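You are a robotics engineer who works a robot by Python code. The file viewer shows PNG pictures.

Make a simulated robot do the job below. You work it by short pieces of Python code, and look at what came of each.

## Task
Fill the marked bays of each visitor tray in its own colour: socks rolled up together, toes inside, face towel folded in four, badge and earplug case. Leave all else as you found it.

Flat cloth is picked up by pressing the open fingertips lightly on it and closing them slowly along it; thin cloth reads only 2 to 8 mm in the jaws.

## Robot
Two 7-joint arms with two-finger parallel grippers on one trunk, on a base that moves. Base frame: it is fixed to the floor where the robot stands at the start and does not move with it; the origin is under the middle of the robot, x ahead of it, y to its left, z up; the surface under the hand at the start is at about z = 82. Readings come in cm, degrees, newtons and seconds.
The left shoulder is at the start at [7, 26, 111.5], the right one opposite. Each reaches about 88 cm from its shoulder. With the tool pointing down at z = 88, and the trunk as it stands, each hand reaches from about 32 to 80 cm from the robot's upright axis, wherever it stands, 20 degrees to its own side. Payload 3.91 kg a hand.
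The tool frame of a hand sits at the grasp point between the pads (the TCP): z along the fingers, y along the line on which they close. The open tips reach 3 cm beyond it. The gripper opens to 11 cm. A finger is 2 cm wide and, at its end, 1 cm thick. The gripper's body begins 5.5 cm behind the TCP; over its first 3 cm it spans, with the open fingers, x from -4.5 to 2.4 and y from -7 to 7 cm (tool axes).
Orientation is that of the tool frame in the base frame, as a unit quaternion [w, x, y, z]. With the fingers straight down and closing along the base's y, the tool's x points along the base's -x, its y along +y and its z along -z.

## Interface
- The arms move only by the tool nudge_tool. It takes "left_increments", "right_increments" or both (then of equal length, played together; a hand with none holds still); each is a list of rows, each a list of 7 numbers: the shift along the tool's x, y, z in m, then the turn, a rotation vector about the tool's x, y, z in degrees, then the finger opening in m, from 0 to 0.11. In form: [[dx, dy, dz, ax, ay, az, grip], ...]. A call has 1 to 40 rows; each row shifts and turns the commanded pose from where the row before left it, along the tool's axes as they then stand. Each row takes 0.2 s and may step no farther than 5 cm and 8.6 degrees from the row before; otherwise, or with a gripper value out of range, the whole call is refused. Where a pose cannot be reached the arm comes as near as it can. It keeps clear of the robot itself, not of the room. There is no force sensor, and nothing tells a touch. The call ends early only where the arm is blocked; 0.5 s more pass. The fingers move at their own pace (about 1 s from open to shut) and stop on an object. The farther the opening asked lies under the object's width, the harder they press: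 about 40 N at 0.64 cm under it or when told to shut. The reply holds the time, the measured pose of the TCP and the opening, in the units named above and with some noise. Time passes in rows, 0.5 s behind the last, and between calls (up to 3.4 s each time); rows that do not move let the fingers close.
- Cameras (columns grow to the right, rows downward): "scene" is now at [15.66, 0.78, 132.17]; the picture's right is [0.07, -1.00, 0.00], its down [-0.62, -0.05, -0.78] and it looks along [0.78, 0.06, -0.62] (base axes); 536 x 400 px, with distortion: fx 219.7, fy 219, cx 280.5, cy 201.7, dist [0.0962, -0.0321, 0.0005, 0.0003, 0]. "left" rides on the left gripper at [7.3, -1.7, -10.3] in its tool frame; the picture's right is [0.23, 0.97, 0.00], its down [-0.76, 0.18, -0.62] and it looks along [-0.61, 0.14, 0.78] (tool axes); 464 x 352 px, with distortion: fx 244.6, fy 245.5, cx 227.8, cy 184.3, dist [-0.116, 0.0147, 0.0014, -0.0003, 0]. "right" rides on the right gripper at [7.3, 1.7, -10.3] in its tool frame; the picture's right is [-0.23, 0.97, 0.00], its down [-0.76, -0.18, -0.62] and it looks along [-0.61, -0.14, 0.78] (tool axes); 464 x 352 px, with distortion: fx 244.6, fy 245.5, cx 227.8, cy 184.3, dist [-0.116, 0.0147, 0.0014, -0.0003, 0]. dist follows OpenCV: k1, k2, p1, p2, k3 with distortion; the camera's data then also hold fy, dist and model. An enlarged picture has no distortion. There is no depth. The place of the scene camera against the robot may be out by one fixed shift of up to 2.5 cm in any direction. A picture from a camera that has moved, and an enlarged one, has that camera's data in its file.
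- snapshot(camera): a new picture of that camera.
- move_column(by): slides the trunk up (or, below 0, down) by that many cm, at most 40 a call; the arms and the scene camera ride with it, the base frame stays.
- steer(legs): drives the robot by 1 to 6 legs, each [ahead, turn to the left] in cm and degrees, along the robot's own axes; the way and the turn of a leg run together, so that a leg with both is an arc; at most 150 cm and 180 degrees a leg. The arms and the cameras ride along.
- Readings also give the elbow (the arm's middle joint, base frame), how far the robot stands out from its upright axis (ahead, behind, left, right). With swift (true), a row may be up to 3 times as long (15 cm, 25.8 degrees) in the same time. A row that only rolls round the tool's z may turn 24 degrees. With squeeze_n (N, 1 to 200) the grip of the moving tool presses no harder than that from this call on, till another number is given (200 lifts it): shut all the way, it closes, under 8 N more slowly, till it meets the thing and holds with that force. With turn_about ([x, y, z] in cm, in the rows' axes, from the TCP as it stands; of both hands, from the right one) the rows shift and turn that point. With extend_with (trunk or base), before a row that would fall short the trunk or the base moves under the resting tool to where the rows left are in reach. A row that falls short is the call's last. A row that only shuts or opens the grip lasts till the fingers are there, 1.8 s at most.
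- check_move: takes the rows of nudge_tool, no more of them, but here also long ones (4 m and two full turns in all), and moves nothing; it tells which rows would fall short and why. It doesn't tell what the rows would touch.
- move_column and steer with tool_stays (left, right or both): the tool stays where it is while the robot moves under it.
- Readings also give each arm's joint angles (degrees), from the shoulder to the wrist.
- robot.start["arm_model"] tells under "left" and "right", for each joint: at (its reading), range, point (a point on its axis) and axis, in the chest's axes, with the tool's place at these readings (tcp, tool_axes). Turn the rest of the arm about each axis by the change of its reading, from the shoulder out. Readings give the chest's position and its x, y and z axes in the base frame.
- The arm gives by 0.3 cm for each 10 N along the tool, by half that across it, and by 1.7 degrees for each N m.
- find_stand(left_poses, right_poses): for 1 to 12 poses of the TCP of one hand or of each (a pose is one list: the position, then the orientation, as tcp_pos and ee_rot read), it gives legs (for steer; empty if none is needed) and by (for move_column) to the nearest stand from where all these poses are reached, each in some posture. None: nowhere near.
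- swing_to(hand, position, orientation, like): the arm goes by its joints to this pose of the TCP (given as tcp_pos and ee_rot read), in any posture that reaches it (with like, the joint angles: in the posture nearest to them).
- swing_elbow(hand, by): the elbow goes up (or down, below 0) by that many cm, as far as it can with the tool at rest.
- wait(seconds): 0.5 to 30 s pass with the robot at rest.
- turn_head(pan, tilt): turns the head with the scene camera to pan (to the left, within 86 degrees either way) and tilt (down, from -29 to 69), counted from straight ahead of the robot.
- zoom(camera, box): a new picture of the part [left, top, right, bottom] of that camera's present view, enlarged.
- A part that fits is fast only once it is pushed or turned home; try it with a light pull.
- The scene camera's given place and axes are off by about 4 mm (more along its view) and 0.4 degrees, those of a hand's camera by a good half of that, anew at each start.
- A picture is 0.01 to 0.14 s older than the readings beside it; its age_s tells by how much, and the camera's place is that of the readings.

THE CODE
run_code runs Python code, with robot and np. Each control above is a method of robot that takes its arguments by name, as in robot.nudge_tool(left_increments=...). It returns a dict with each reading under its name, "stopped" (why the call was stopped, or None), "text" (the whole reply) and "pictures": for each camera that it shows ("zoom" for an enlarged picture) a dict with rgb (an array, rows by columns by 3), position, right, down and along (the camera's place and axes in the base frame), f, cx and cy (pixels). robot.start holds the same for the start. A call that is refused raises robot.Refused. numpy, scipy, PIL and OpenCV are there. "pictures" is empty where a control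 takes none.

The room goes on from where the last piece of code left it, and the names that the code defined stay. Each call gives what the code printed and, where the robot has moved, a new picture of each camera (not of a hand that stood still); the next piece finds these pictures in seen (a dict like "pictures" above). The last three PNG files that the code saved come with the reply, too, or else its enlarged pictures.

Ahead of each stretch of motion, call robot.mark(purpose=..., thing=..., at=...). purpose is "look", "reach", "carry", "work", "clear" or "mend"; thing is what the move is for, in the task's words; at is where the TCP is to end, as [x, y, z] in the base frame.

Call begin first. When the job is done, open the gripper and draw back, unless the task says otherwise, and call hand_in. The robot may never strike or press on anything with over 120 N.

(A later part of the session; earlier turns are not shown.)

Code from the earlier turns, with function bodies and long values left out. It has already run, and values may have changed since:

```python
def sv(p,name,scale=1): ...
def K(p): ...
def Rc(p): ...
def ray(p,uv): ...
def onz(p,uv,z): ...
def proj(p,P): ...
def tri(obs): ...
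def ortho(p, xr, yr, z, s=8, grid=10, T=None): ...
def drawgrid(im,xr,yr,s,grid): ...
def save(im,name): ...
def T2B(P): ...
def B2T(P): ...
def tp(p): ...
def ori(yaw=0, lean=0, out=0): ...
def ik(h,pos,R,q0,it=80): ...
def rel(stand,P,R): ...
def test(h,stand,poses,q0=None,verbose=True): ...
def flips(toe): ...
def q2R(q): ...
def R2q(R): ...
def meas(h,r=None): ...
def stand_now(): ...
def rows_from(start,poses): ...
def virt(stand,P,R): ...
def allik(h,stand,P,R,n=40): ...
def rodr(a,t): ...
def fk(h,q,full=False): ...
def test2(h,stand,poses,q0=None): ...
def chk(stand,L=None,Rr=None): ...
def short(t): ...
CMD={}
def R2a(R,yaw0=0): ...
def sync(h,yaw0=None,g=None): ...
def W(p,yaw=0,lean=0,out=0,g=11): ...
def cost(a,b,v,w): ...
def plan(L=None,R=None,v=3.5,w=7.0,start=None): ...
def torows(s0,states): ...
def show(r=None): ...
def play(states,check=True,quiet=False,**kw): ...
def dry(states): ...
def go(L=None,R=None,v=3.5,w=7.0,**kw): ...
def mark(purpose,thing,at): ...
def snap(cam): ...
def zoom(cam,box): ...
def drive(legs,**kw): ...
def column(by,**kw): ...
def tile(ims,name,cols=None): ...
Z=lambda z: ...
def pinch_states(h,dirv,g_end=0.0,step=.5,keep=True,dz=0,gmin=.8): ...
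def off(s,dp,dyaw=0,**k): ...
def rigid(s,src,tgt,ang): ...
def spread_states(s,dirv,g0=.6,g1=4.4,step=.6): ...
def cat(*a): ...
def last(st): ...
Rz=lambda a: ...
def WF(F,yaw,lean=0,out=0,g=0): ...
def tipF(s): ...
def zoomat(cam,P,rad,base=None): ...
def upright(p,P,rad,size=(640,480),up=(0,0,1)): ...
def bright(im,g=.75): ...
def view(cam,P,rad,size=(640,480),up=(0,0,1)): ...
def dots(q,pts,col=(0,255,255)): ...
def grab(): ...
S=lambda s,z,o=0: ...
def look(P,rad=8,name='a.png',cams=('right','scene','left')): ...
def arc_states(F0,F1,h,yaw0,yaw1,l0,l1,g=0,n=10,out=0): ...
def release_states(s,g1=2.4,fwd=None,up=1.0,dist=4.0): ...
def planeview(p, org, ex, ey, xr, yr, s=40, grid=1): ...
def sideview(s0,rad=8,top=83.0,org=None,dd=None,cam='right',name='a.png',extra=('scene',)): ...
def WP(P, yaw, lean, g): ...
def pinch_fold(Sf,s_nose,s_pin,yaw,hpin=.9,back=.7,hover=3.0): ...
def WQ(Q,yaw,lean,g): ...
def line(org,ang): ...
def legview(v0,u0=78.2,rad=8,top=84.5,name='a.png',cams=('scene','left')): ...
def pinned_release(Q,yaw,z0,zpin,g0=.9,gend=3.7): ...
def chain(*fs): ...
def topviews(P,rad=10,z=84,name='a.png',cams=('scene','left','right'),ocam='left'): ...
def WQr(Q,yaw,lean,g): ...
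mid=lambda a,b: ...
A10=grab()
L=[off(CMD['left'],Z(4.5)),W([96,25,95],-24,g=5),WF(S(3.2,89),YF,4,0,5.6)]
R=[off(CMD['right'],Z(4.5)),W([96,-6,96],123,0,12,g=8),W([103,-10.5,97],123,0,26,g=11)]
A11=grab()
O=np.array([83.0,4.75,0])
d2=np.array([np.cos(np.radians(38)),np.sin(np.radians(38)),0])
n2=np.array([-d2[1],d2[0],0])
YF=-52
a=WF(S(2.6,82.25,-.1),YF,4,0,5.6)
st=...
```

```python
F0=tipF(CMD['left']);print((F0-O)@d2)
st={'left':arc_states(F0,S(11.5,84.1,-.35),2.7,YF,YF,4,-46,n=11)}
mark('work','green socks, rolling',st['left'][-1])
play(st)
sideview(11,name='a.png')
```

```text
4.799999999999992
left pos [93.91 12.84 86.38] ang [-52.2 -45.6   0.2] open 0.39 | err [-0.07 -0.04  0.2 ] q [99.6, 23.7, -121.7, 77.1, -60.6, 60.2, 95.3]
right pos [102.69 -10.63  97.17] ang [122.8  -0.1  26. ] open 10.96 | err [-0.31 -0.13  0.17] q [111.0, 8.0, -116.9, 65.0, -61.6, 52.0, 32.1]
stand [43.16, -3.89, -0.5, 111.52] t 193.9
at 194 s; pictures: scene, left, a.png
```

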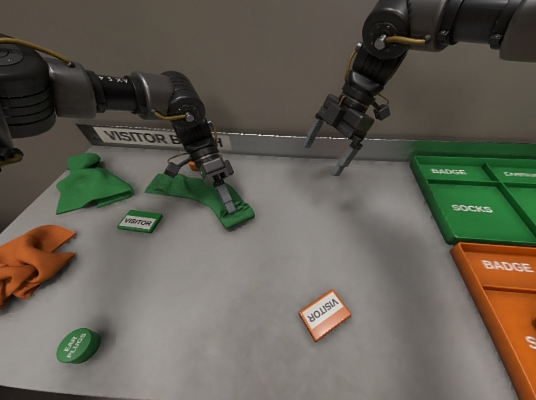

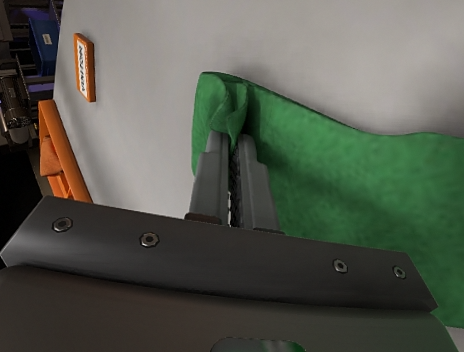

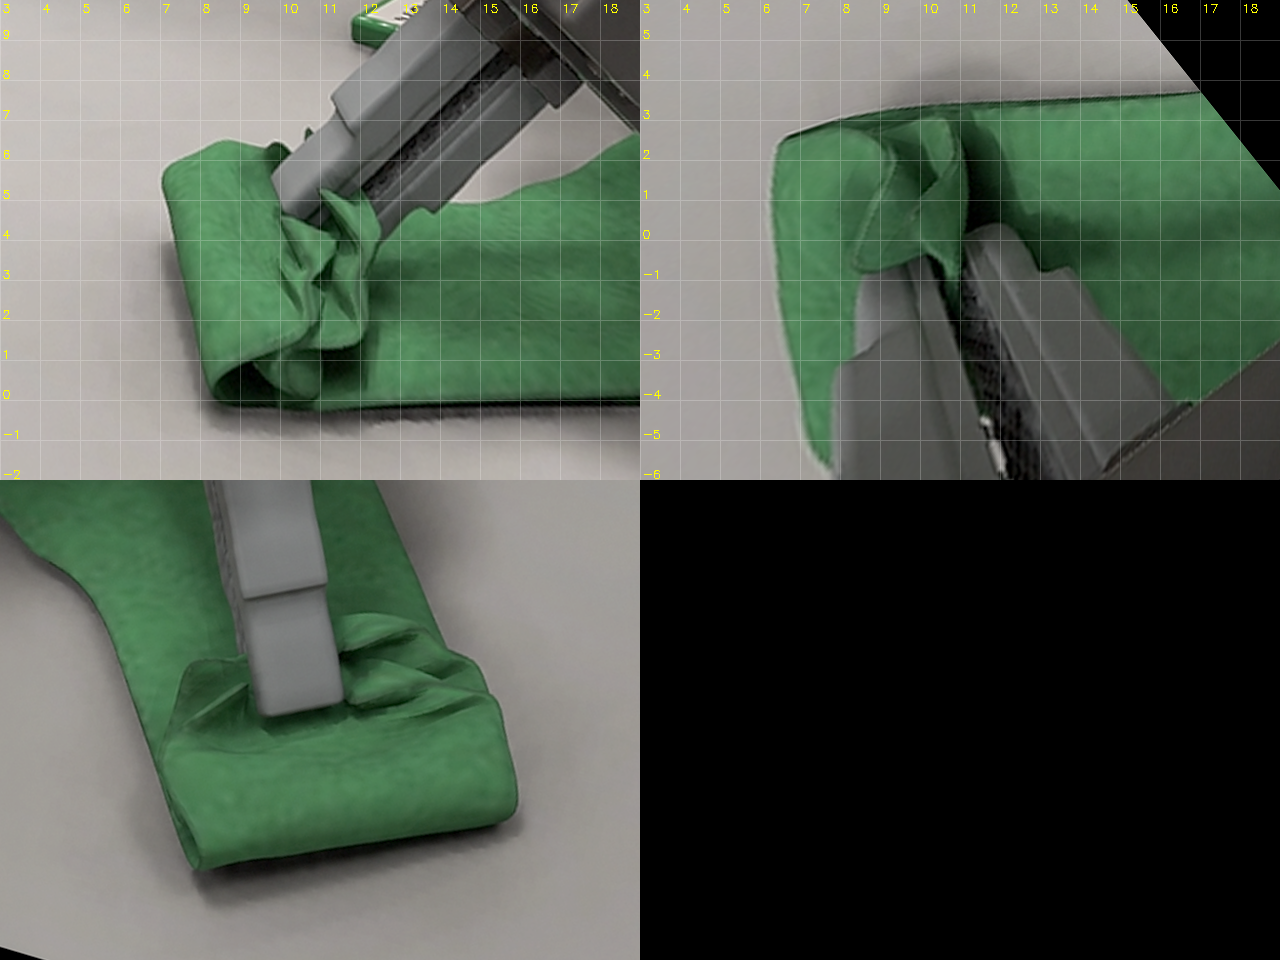

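```python
Q=S(11.2,0,-.35)
st=chain(lambda:pinned_release(Q,YF,84.3,83.0,g0=.5,gend=3.6),lambda:plan(L=[WQ(Q+Z(84.6),YF,10,3.6)],v=.8))
mark('work','green socks, rolling',st['left'][-1])
play(st)
sideview(11,name='a.png')
```

```text
left pos [93.02 12.1  87.72] ang [-51.9  10.4  -0. ] open 3.62 | err [-0.   -0.04 -0.15] q [111.9, 16.9, -118.0, 113.6, -69.5, 3.3, 132.0]
right pos [102.69 -10.63  97.16] ang [122.8  -0.1  26. ] open 10.96 | err [-0.31 -0.13  0.16] q [110.9, 8.0, -116.9, 65.0, -61.6, 51.9, 32.1]
stand [43.16, -3.9, -0.5, 111.57] t 197.1
at 197 s; pictures: scene, left, a.png
```

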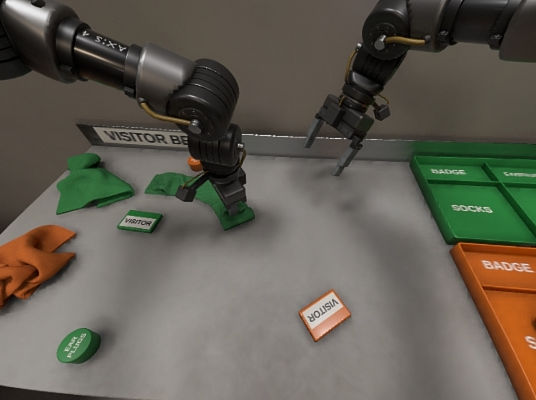

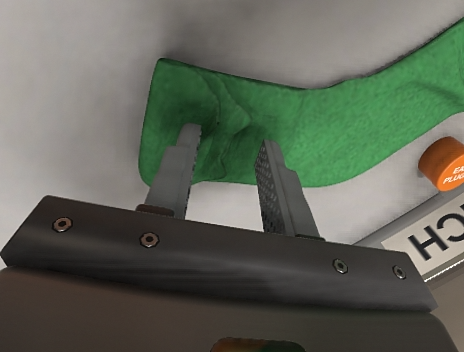

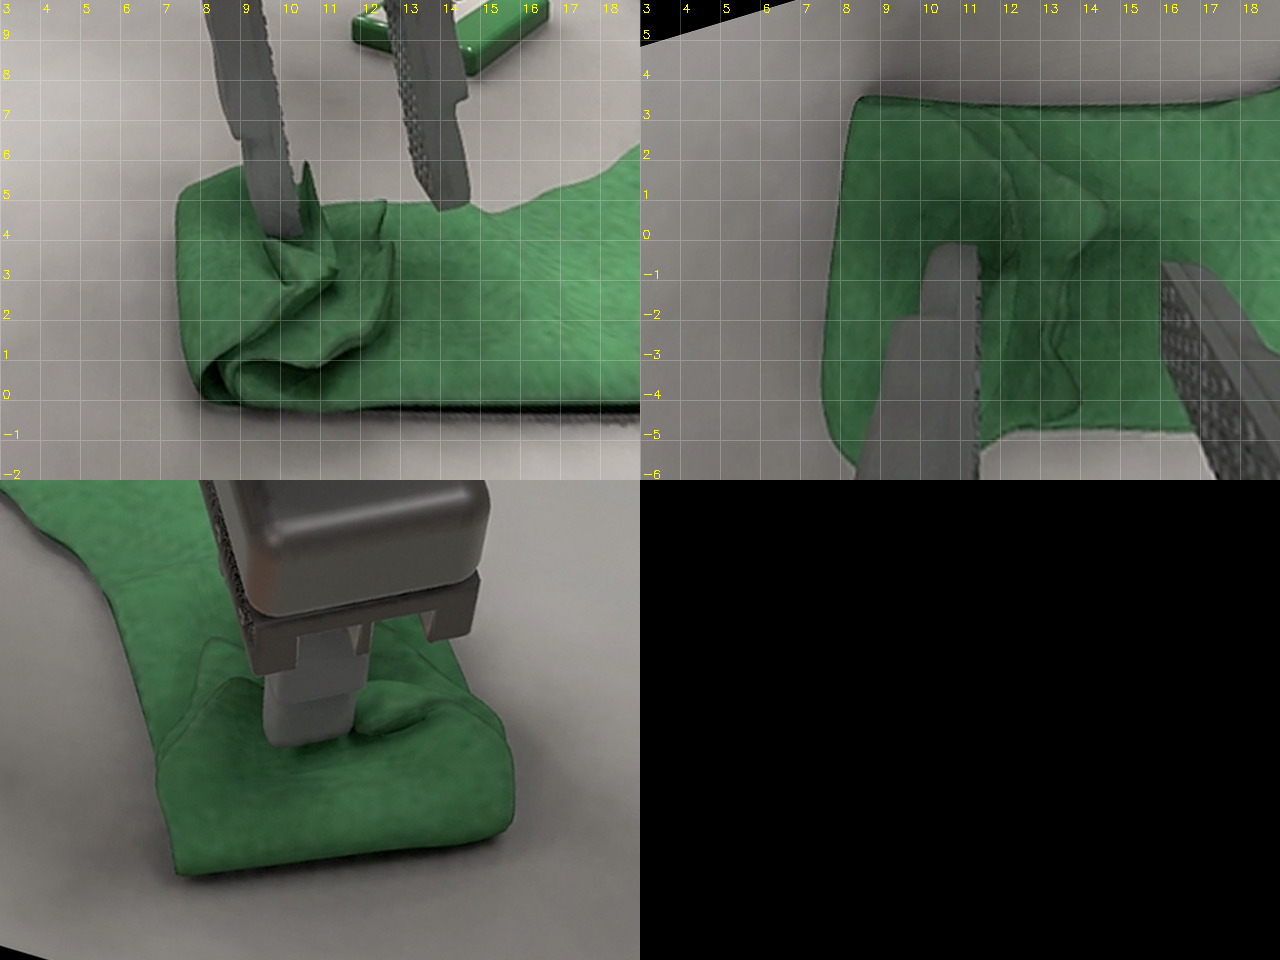

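```python
st=plan(L=[WP(S(13.6,87.0,-.5),YF,16,3.8),WP(S(10.6,86.8,-.5),YF,14,4.1)],v=1.5)
mark('work','green socks, rolling',st['left'][-1])
play(st)
sideview(11,name='a.png')
```

```text
left pos [89.33  9.09 89.24] ang [-52.   14.2  -0.3] open 3.98 | err [-0.19 -0.13  0.03] q [114.6, 10.2, -115.9, 121.1, -71.9, 2.6, 145.3]
right pos [102.69 -10.65  97.17] ang [122.8  -0.1  26. ] open 10.96 | err [-0.31 -0.15  0.17] q [111.0, 8.0, -116.9, 65.0, -61.7, 52.0, 32.1]
stand [43.15, -3.91, -0.5, 111.49] t 198.8
at 199 s; pictures: scene, left, a.png
```

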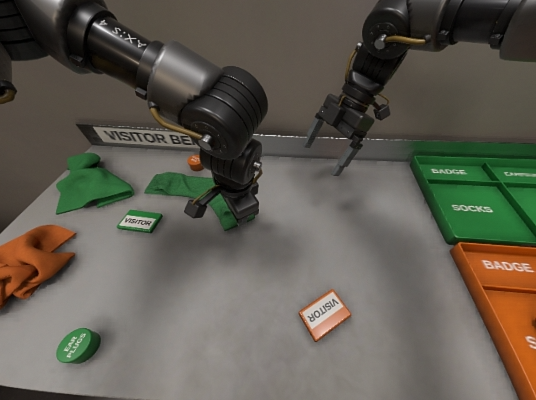

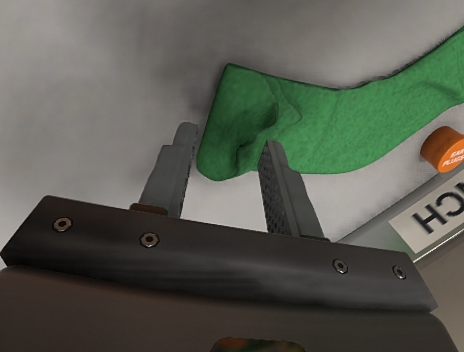

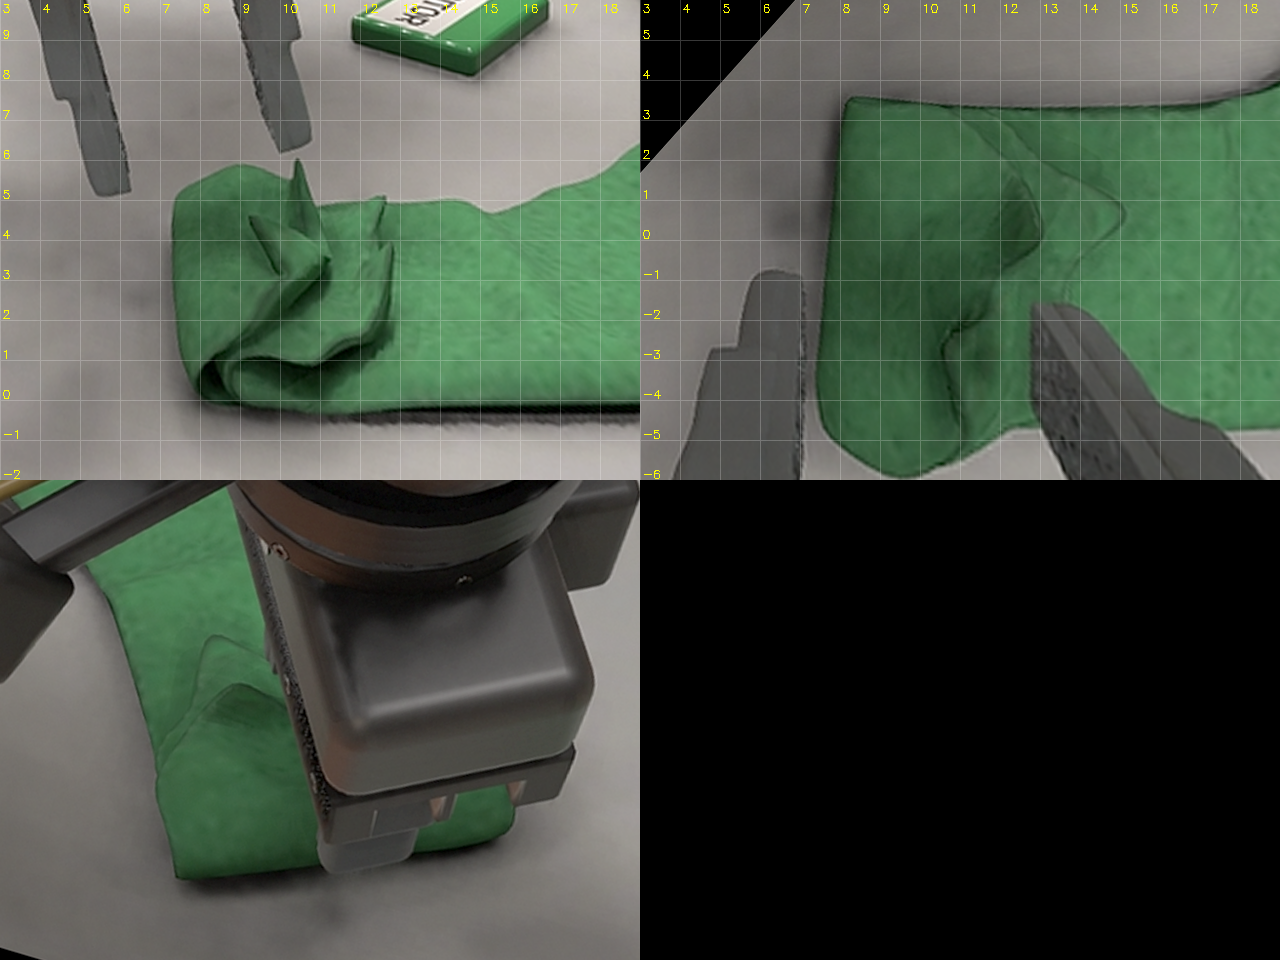

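```python
st=pinch_fold(lambda s,z:S(s,z,-.55),7.7,11.0,YF,hpin=.85,back=1.0,hover=2.2)
mark('work','green socks, rolling',st['left'][-1])
play(st)
sideview(12,name='a.png')
```

```text
left pos [90.89 10.24 85.65] ang [-52.   18.3  -0. ] open 0.72 | err [0.03 0.04 0.12] q [110.6, 8.6, -120.1, 118.9, -72.1, -4.8, 145.0]
right pos [102.67 -10.63  97.18] ang [122.8  -0.1  26. ] open 10.96 | err [-0.33 -0.13  0.18] q [111.1, 8.0, -116.9, 64.9, -61.7, 52.1, 32.1]
stand [43.13, -3.91, -0.5, 111.47] t 207.2
at 207 s; pictures: scene, left, a.png
```

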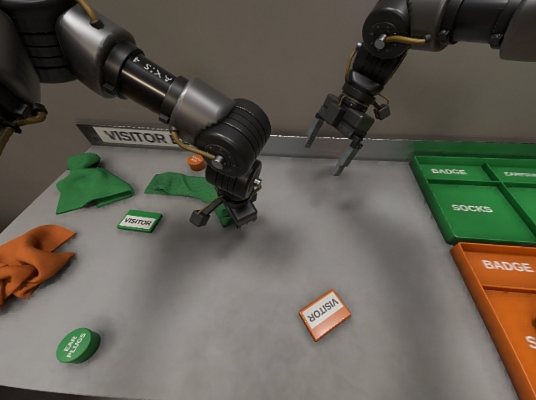

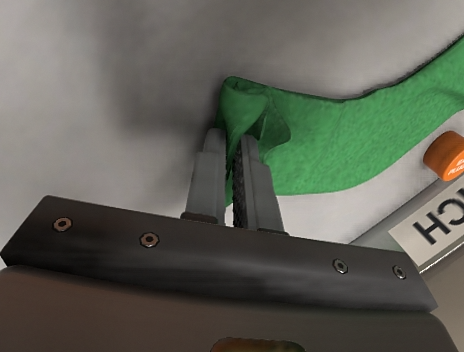

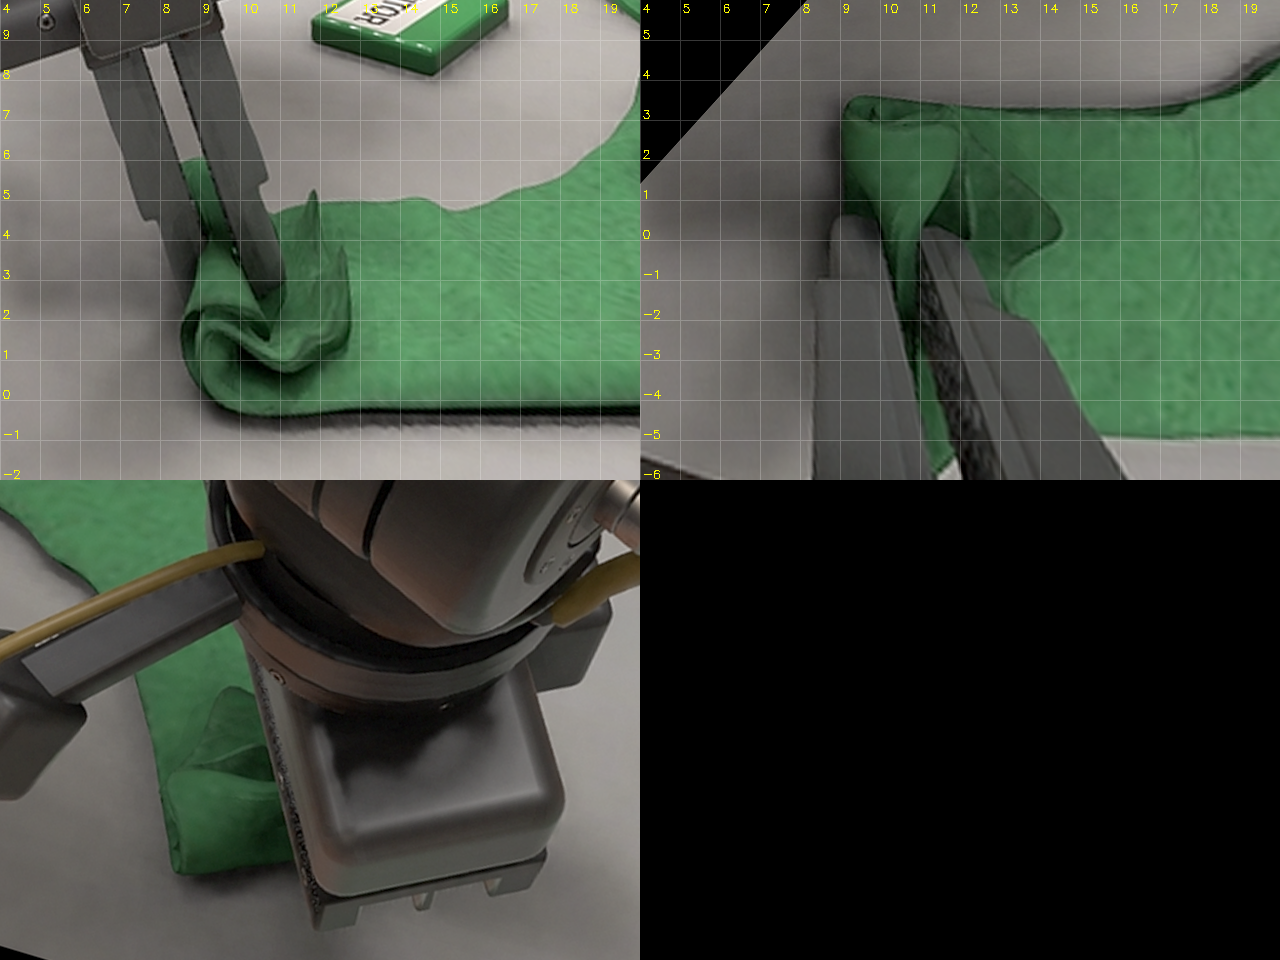

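```python
L=[WF(S(11.2,85.0,-.55),YF,8),WF(S(13.5,86.8,-.55),YF,-12),WF(S(16.0,86.2,-.5),YF,-32),WF(S(17.8,84.1,-.45),YF,-49)]
Q=S(17.5,0,-.45)
st=chain(lambda:plan(L=L,v=1.3,w=7.5),lambda:pinned_release(Q,YF,84.4,83.1,g0=.7,gend=3.7))
dry(st);mark('work','green socks, rolling',st['left'][-1])
play(st)
sideview(17,name='a.png')
```

```text
20 rows every row is in reach
left pos [98.42 16.37 86.19] ang [-52.   -1.9   0. ] open 3.72 | err [-0.19 -0.01  0.16] q [107.7, 23.8, -119.8, 95.1, -65.6, 15.9, 108.8]
right pos [102.66 -10.68  97.18] ang [122.8  -0.1  26. ] open 10.96 | err [-0.34 -0.18  0.18] q [111.0, 8.0, -116.9, 65.0, -61.6, 52.0, 32.1]
stand [43.21, -3.94, -0.5, 111.6] t 211.6
at 212 s; pictures: scene, left, a.png
```

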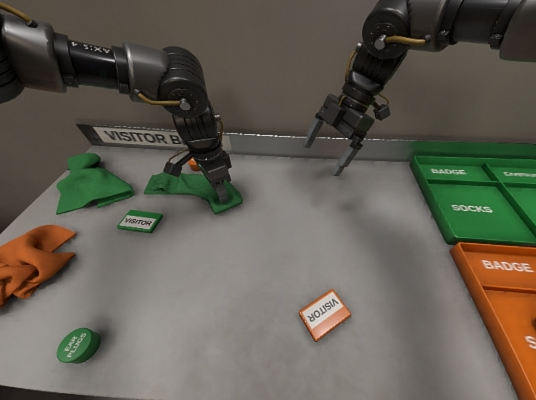

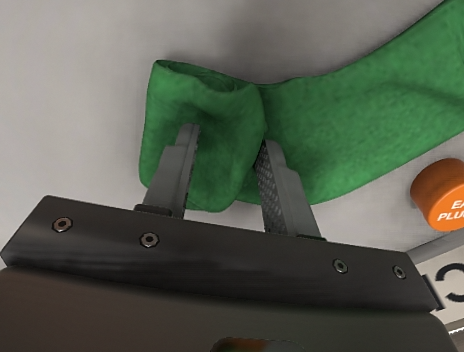

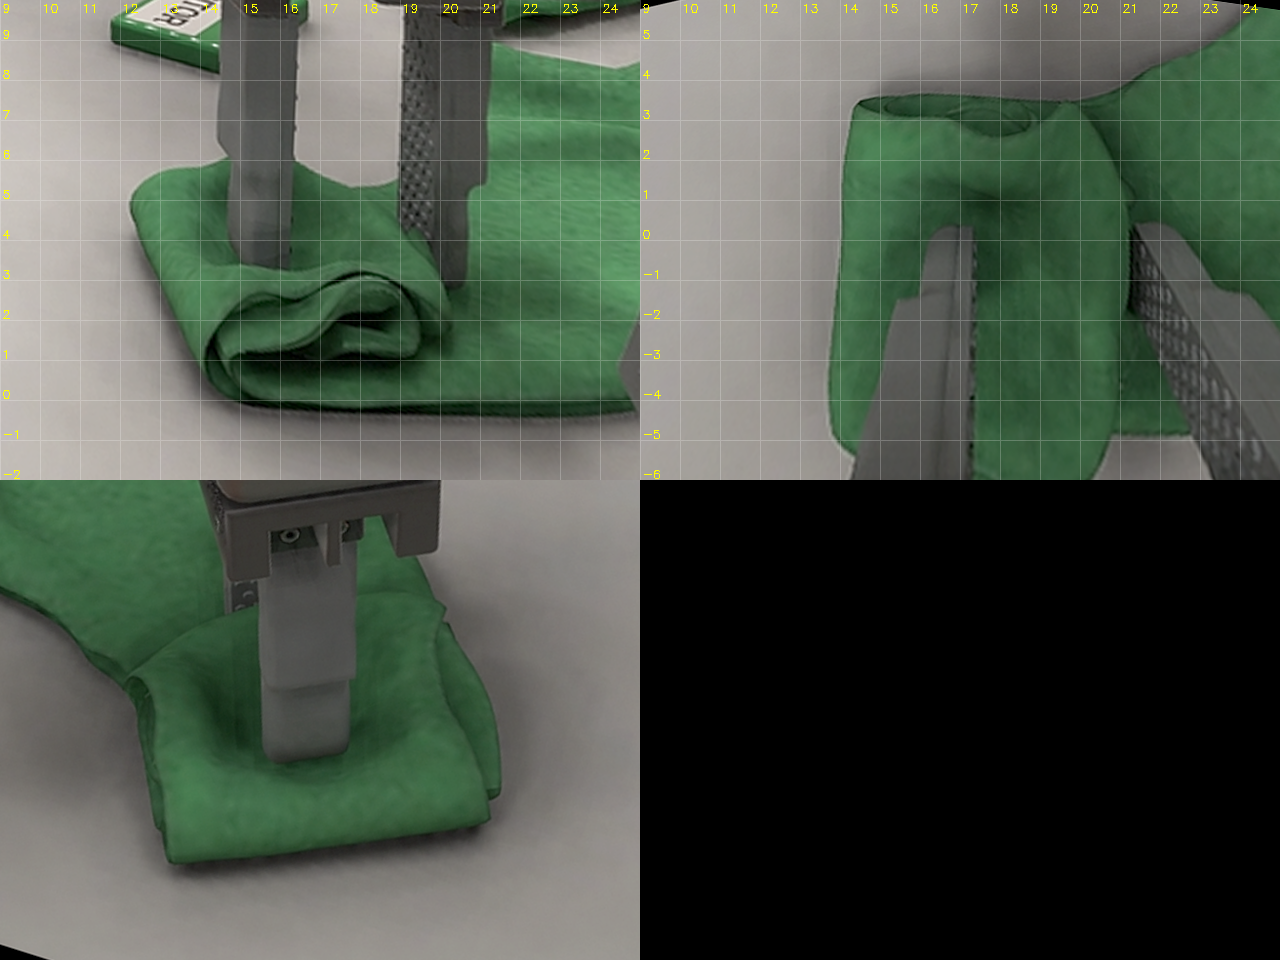

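```python
st=plan(L=[WQ(Q+Z(83.15),YF,0,4.8),WQ(Q+Z(85.2),YF,10,4.8)],v=.8)
mark('work','green socks, rolling',st['left'][-1])
play(st)
sideview(17,name='a.png')
```

```text
left pos [98.39 16.32 88.77] ang [-51.9  10.1   0.1] open 4.83 | err [-0.13  0.01  0.2 ] q [111.8, 21.5, -119.6, 102.9, -69.7, 6.1, 117.3]
right pos [102.69 -10.62  97.15] ang [122.8  -0.1  26. ] open 10.96 | err [-0.31 -0.12  0.15] q [111.0, 7.9, -116.9, 65.0, -61.6, 52.0, 32.1]
stand [43.25, -3.9, -0.5, 111.59] t 213.2
at 213 s; pictures: scene, left, a.png
```

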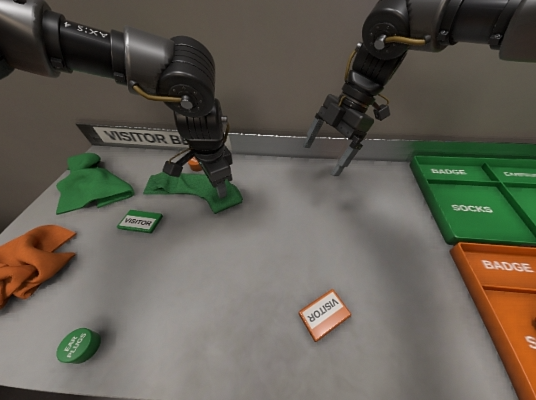

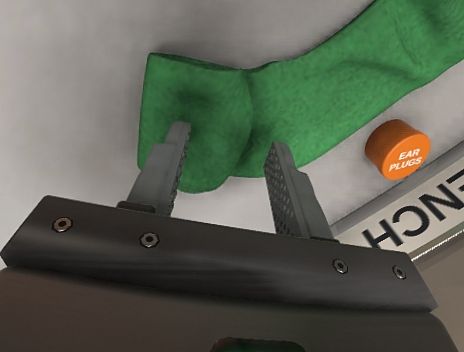

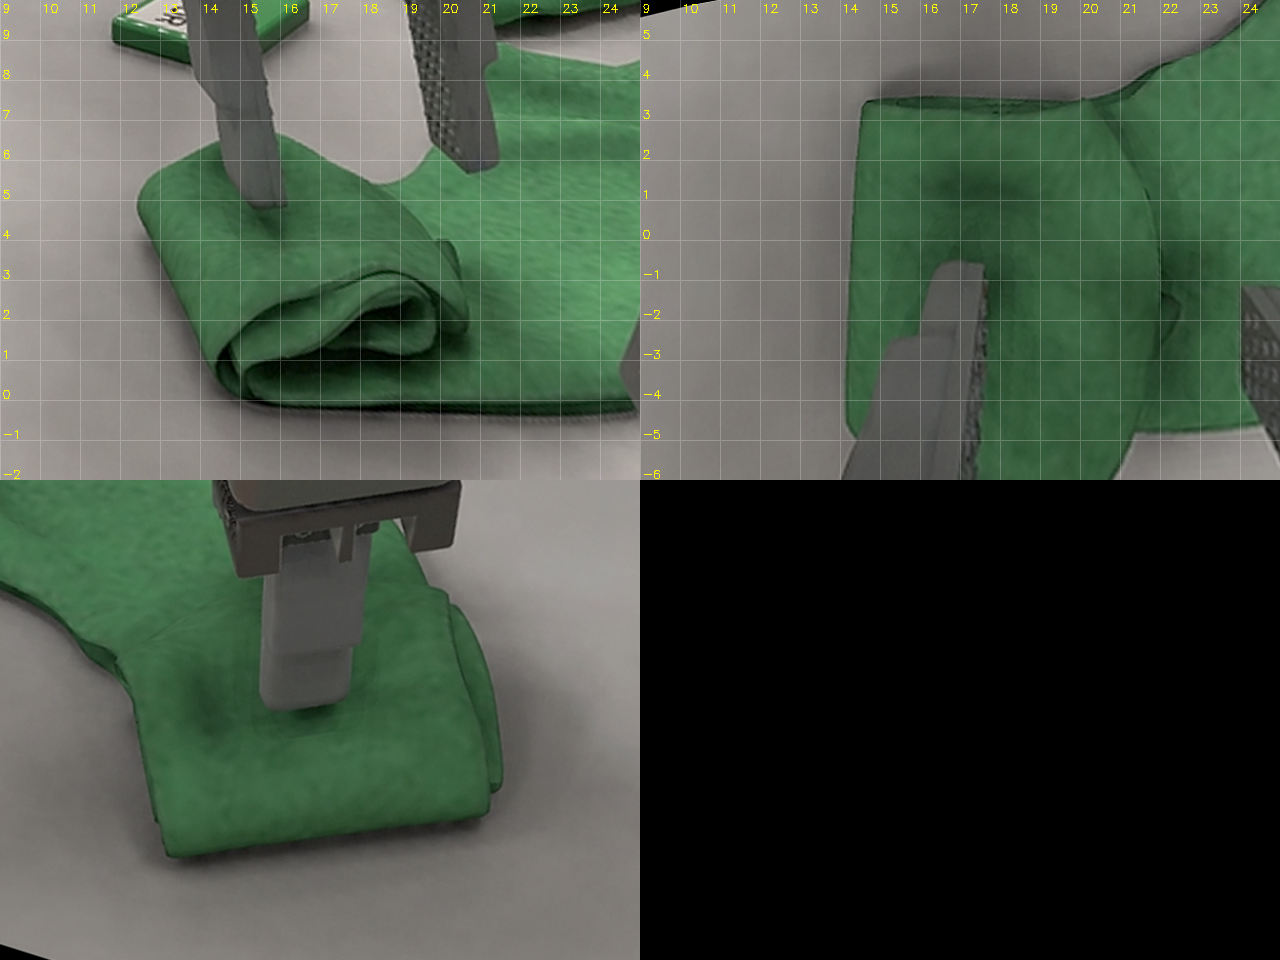

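```python
st=chain(lambda:plan(L=[WP(S(18.4,86.4,-.55),YF,15,4.5)],v=1.6),lambda:pinch_fold(lambda s,z:S(s,z,-.55),14.2,17.6,YF,hpin=1.15,back=1.1,hover=2.4))
dry(st);mark('work','green socks, rolling',st['left'][-1])
play(st)
sideview(18,name='a.png')
```

```text
21 rows every row is in reach
left pos [96.   14.3  85.75] ang [-52.   18.1  -0.1] open 0.79 | err [-0.07  0.04 -0.08] q [109.4, 15.6, -120.9, 110.4, -71.9, -4.7, 130.3]
right pos [102.67 -10.62  97.16] ang [122.8  -0.1  26. ] open 10.96 | err [-0.33 -0.12  0.16] q [110.9, 8.0, -116.9, 65.0, -61.6, 51.9, 32.2]
stand [43.22, -3.89, -0.5, 111.64] t 218.1
at 218 s; pictures: scene, left, a.png
```

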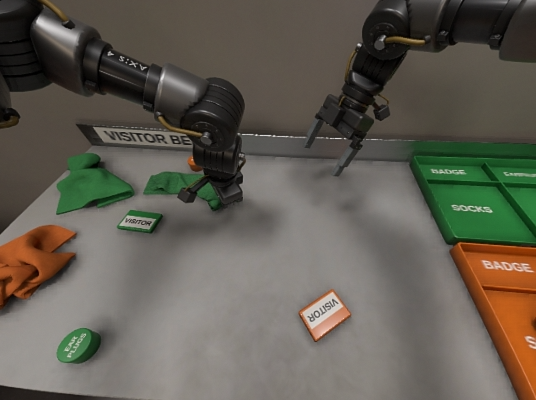

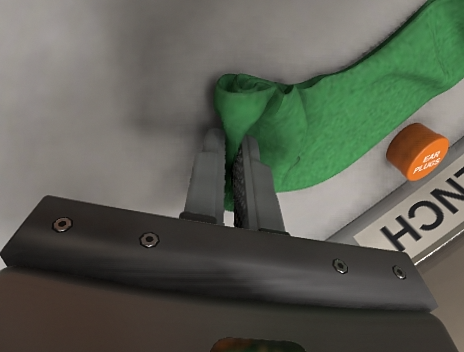

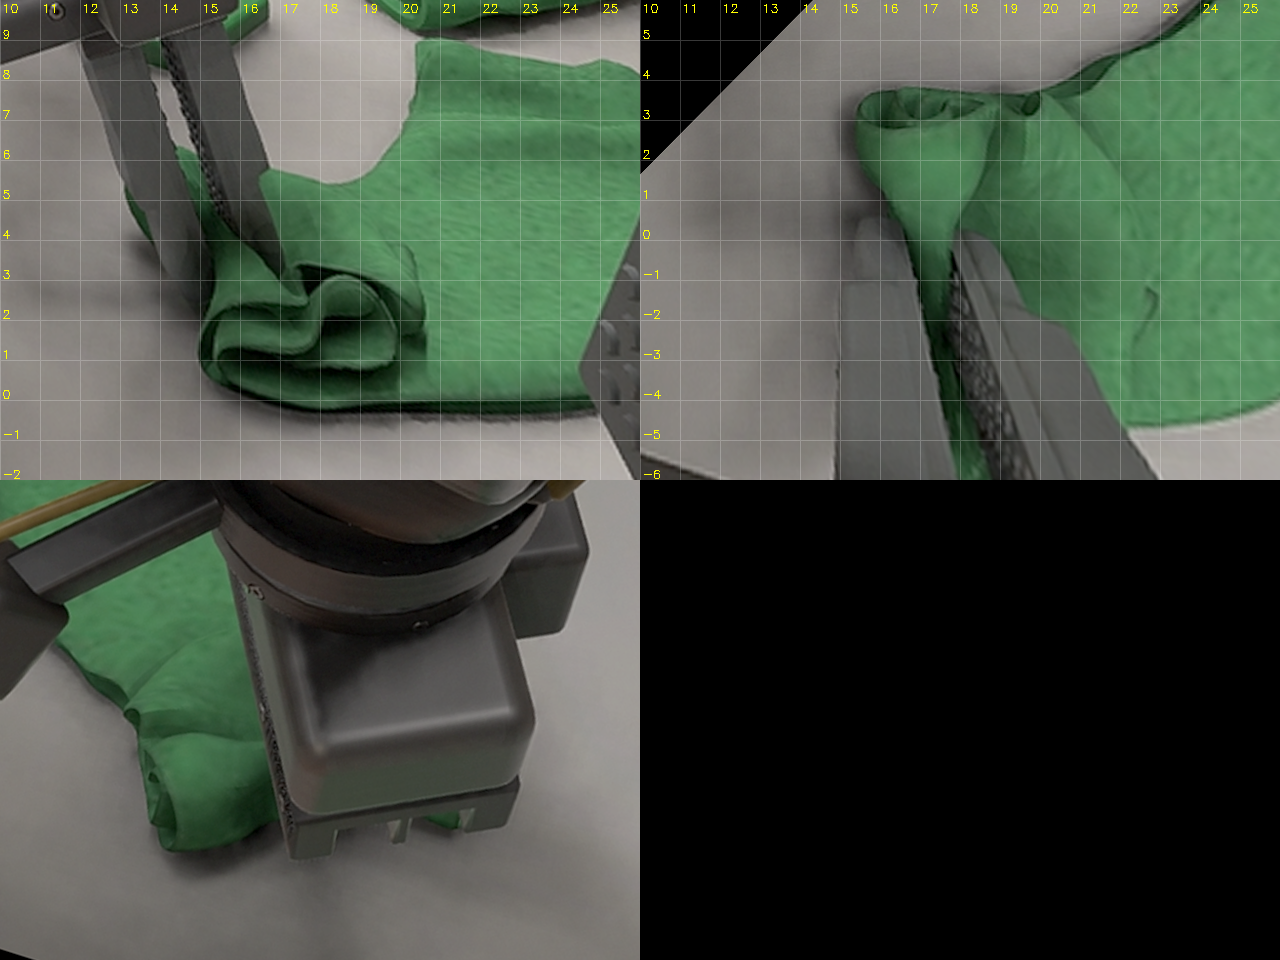

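```python
F0=tipF(CMD['left']);print(F0)
Lf=line(F0,59.5)
L=[WF(Lf(1.1,85.4),-48,8),WF(Lf(4.2,87.5),-33,-10),WF(Lf(7.4,87.0),-16,-30),WF(Lf(9.7,84.6),-5,-48)]
print(L[-1],Lf(9.7,0))
st=plan(L=L,v=1.3,w=7.5);dry(st)
mark('work','green socks, rolling',L[-1])
play(st)
topviews([101.5,22,84],z=84)
```

```text
[96.79540956 14.83019518 82.98004065]
[101.91283969  25.40894884  86.60739182  -5.         -48.           0.           0.        ] [101.71853168  23.18799804   0.        ]
15 rows every row is in reach
left pos [101.84  25.39  86.6 ] ang [ -5.2 -47.8   0.2] open 0.68 | err [-0.07 -0.01 -0.01] q [90.7, 48.1, -103.4, 74.9, -53.0, 46.5, 124.0]
right pos [102.71 -10.62  97.14] ang [122.8  -0.1  26. ] open 10.96 | err [-0.29 -0.12  0.14] q [111.0, 8.0, -116.9, 65.0, -61.7, 52.0, 32.1]
stand [43.29, -3.74, -0.5, 111.56] t 221.4
at 221 s; pictures: scene, left, a.png
```

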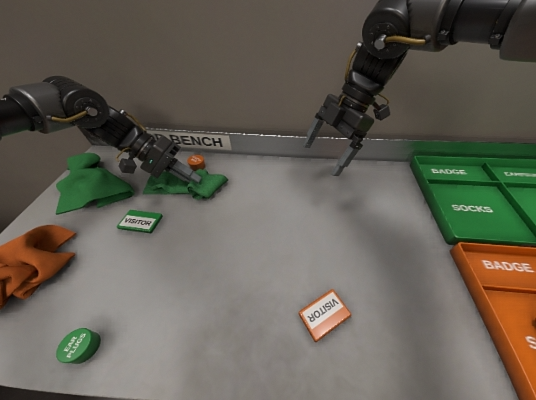

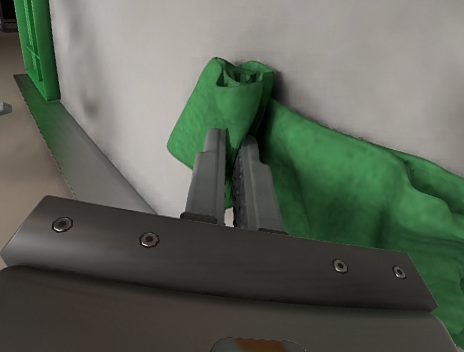

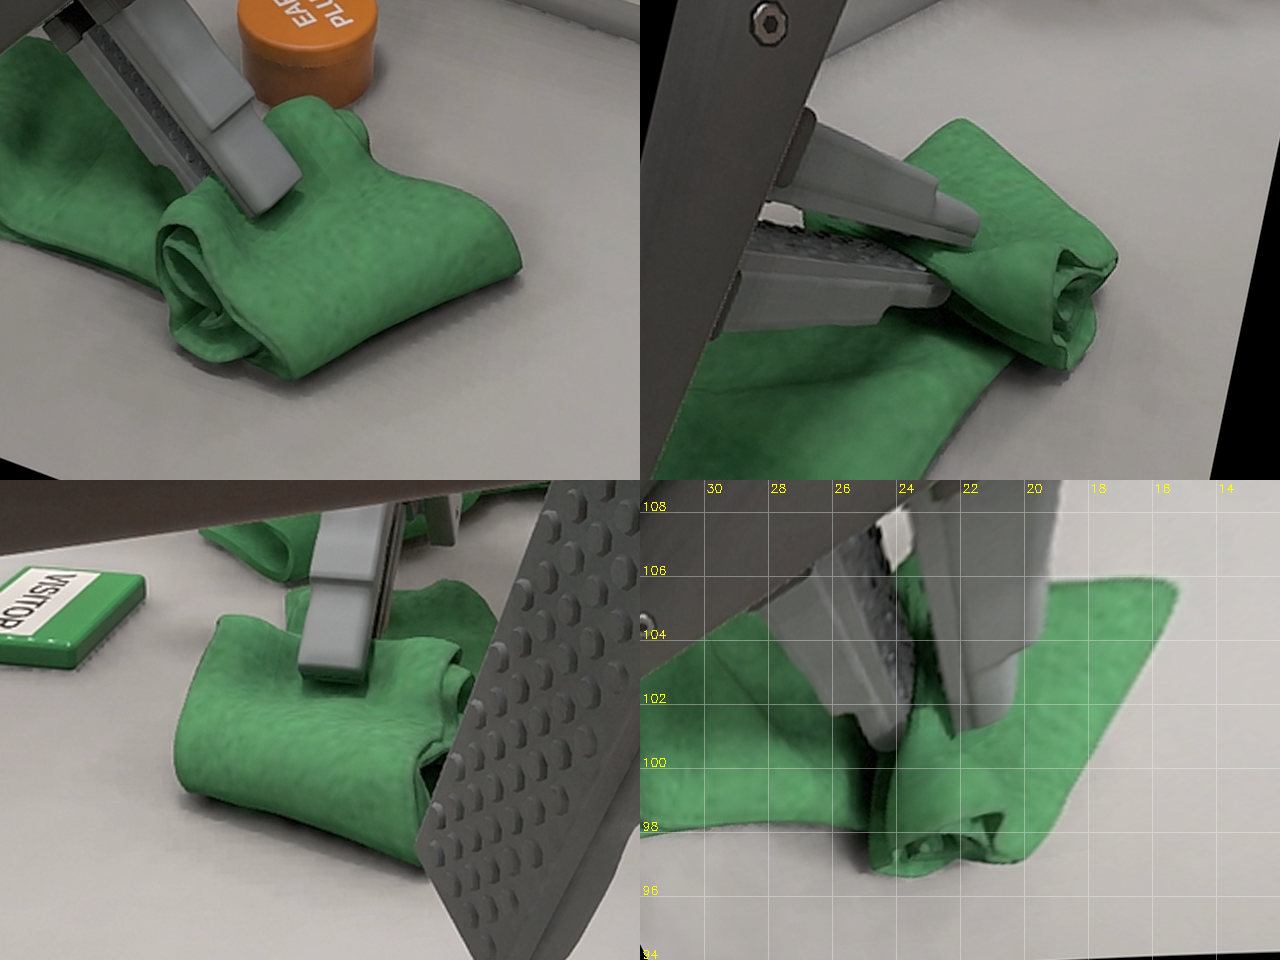

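```python
Q=np.array([101.9,23.3,0])
st=chain(lambda:plan(L=[WF(Q+[0,.4,84.6],-5,-49)],v=.8),lambda:pinned_release(Q,-5,84.9,83.6,g0=.8,gend=4.7),lambda:plan(L=[WQ(Q+[0,-.5,86.8],-7,8,4.8)],v=1.0))
mark('work','green socks, rolling',st['left'][-1])
play(st)
topviews([101.5,25,84],z=83.7,rad=12)
```

```text
left pos [102.08  24.62  90.18] ang [-6.9  8.   0.3] open 4.68 | err [-0.06 -0.12  0.08] q [111.7, 25.8, -121.9, 87.4, -75.2, 15.4, 141.6]
right pos [102.69 -10.59  97.16] ang [122.8  -0.1  26. ] open 10.96 | err [-0.31 -0.09  0.16] q [111.0, 7.9, -116.9, 65.0, -61.6, 52.0, 32.1]
stand [43.27, -3.72, -0.5, 111.59] t 225.0
at 225 s; pictures: scene, left, a.png
```

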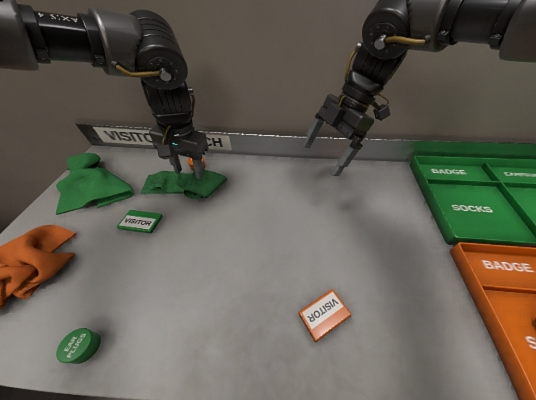

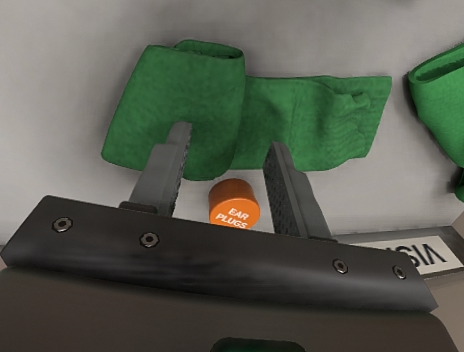

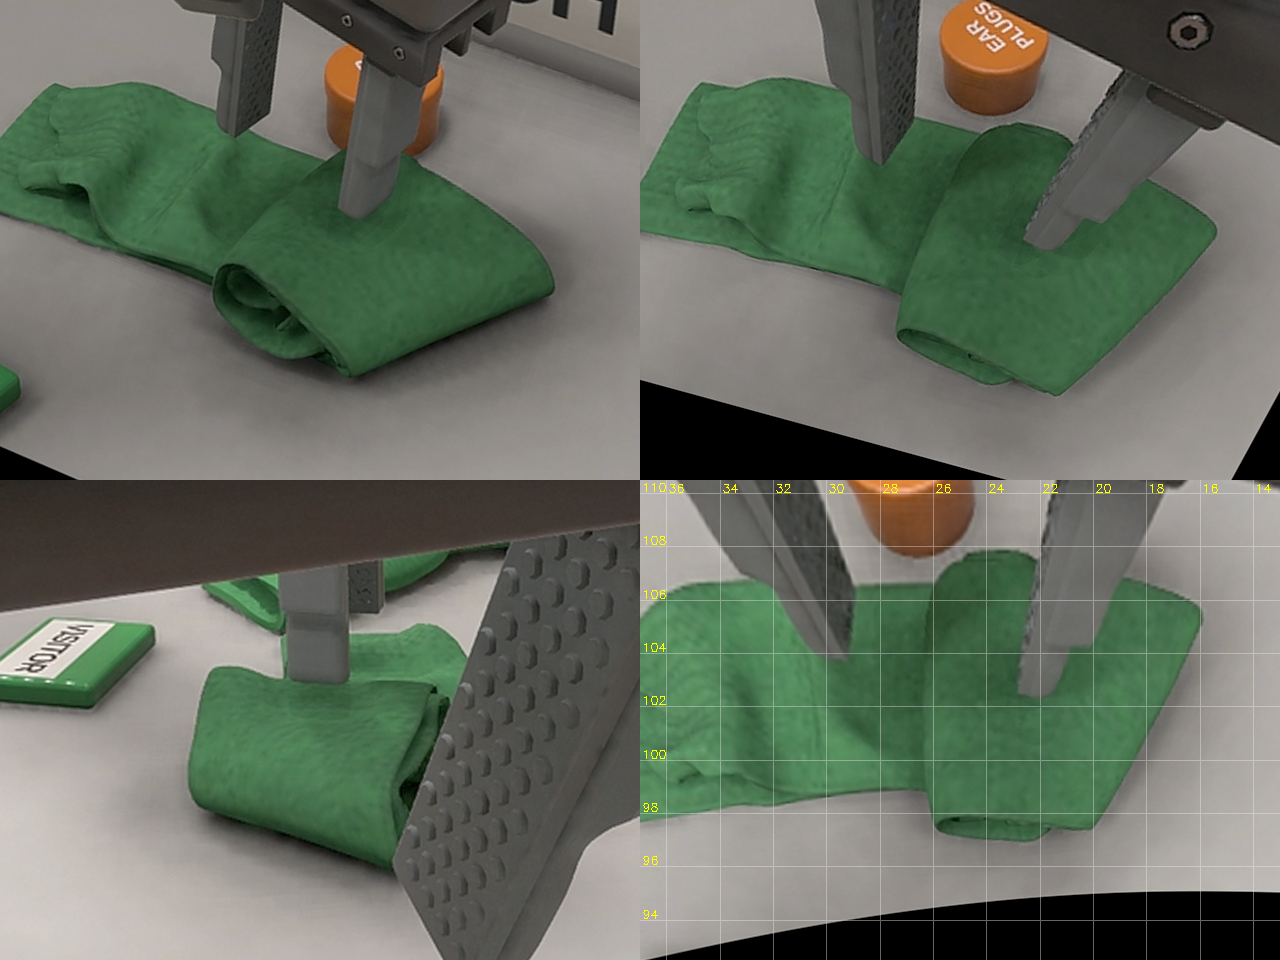

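```python
Lf=line([101.5,17.9],82)
st=chain(lambda:plan(L=[WP(Lf(4.9,87.3),-8,14,5.6)],v=1.8),lambda:pinch_fold(Lf,0,4.0,-8,hpin=1.35,back=1.8,hover=2.6))
dry(st);mark('work','green socks, rolling',st['left'][-1])
play(st)
topviews([101.5,25,84],z=83.7,rad=12)
```

```text
26 rows every row is in reach
left pos [101.67  20.39  86.03] ang [-7.9 17.9 -0. ] open 0.71 | err [-0.19 -0.03 -0.  ] q [107.8, 14.5, -125.6, 86.1, -76.5, 10.7, 149.7]
right pos [102.67 -10.63  97.17] ang [122.8  -0.1  26. ] open 10.96 | err [-0.33 -0.13  0.17] q [111.0, 7.9, -116.9, 64.9, -61.7, 52.0, 32.1]
stand [43.26, -3.76, -0.5, 111.54] t 230.8
at 231 s; pictures: scene, left, a.png
```

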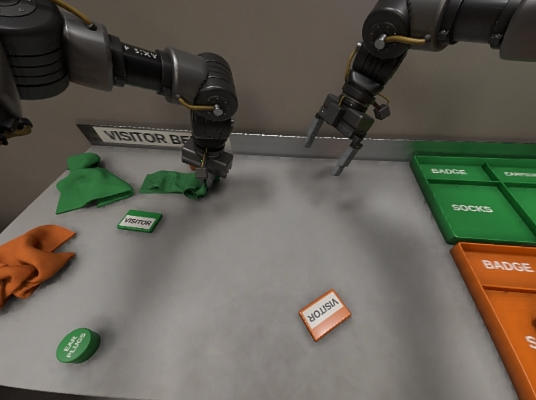

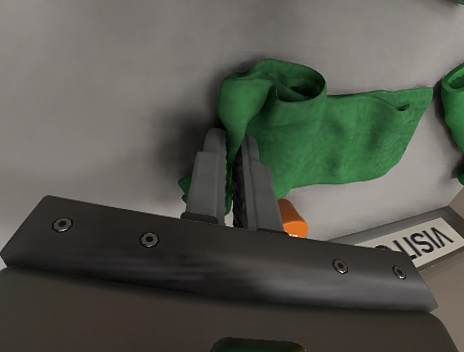

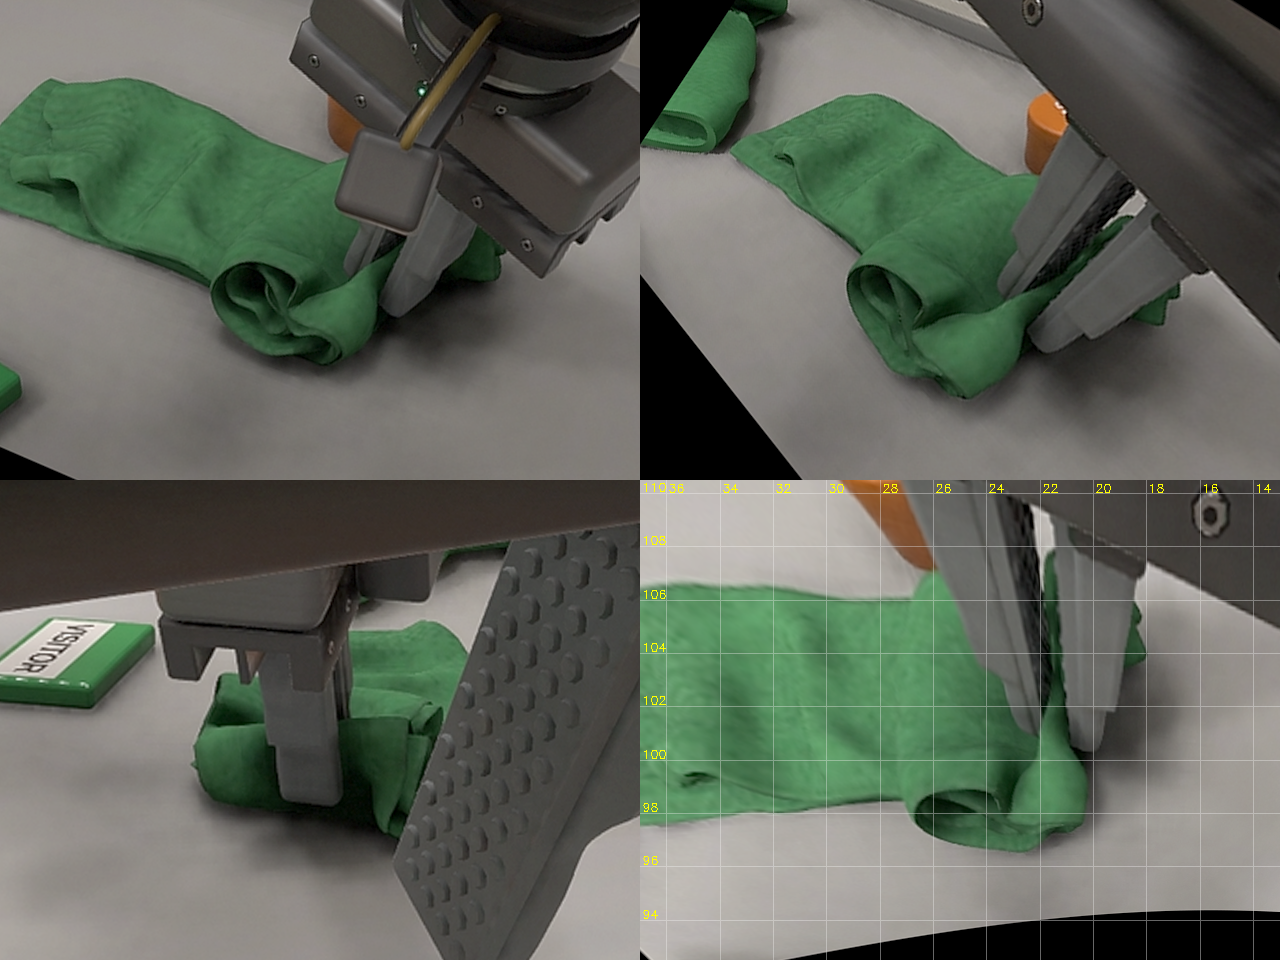

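```python
L=[WF([100.5,15,83.4],-15,14),WF([95,5,83.4],-28,12),WF([90.5,-2,83.2],-33,12)]
R=[W([101,-17,98],138,0,18,10.5),W([98,-24,99],155,0,8,10),W([95,-29,99],168,0,0,9.5)]
st=plan(L,R,v=2.4);dry(st)
mark('work','green socks, rolling',L[-1])
play(st)
topviews([93,5,84],z=83,rad=13)
```

```text
14 rows every row is in reach
left pos [89.96 -2.6  86.13] ang [-32.7  12.3   0.3] open 0.7 | err [-0.2  -0.07 -0.  ] q [109.1, -7.4, -114.5, 100.2, -72.3, 10.3, 162.5]
right pos [ 94.7  -29.04  99.26] ang [168.    0.2  -0.2] open 9.59 | err [-0.3  -0.04  0.26] q [129.9, 27.7, -127.4, 106.0, -64.6, 28.6, -5.4]
stand [43.26, -3.74, -0.5, 111.6] t 234.2
at 234 s; pictures: scene, right, left, a.png
```

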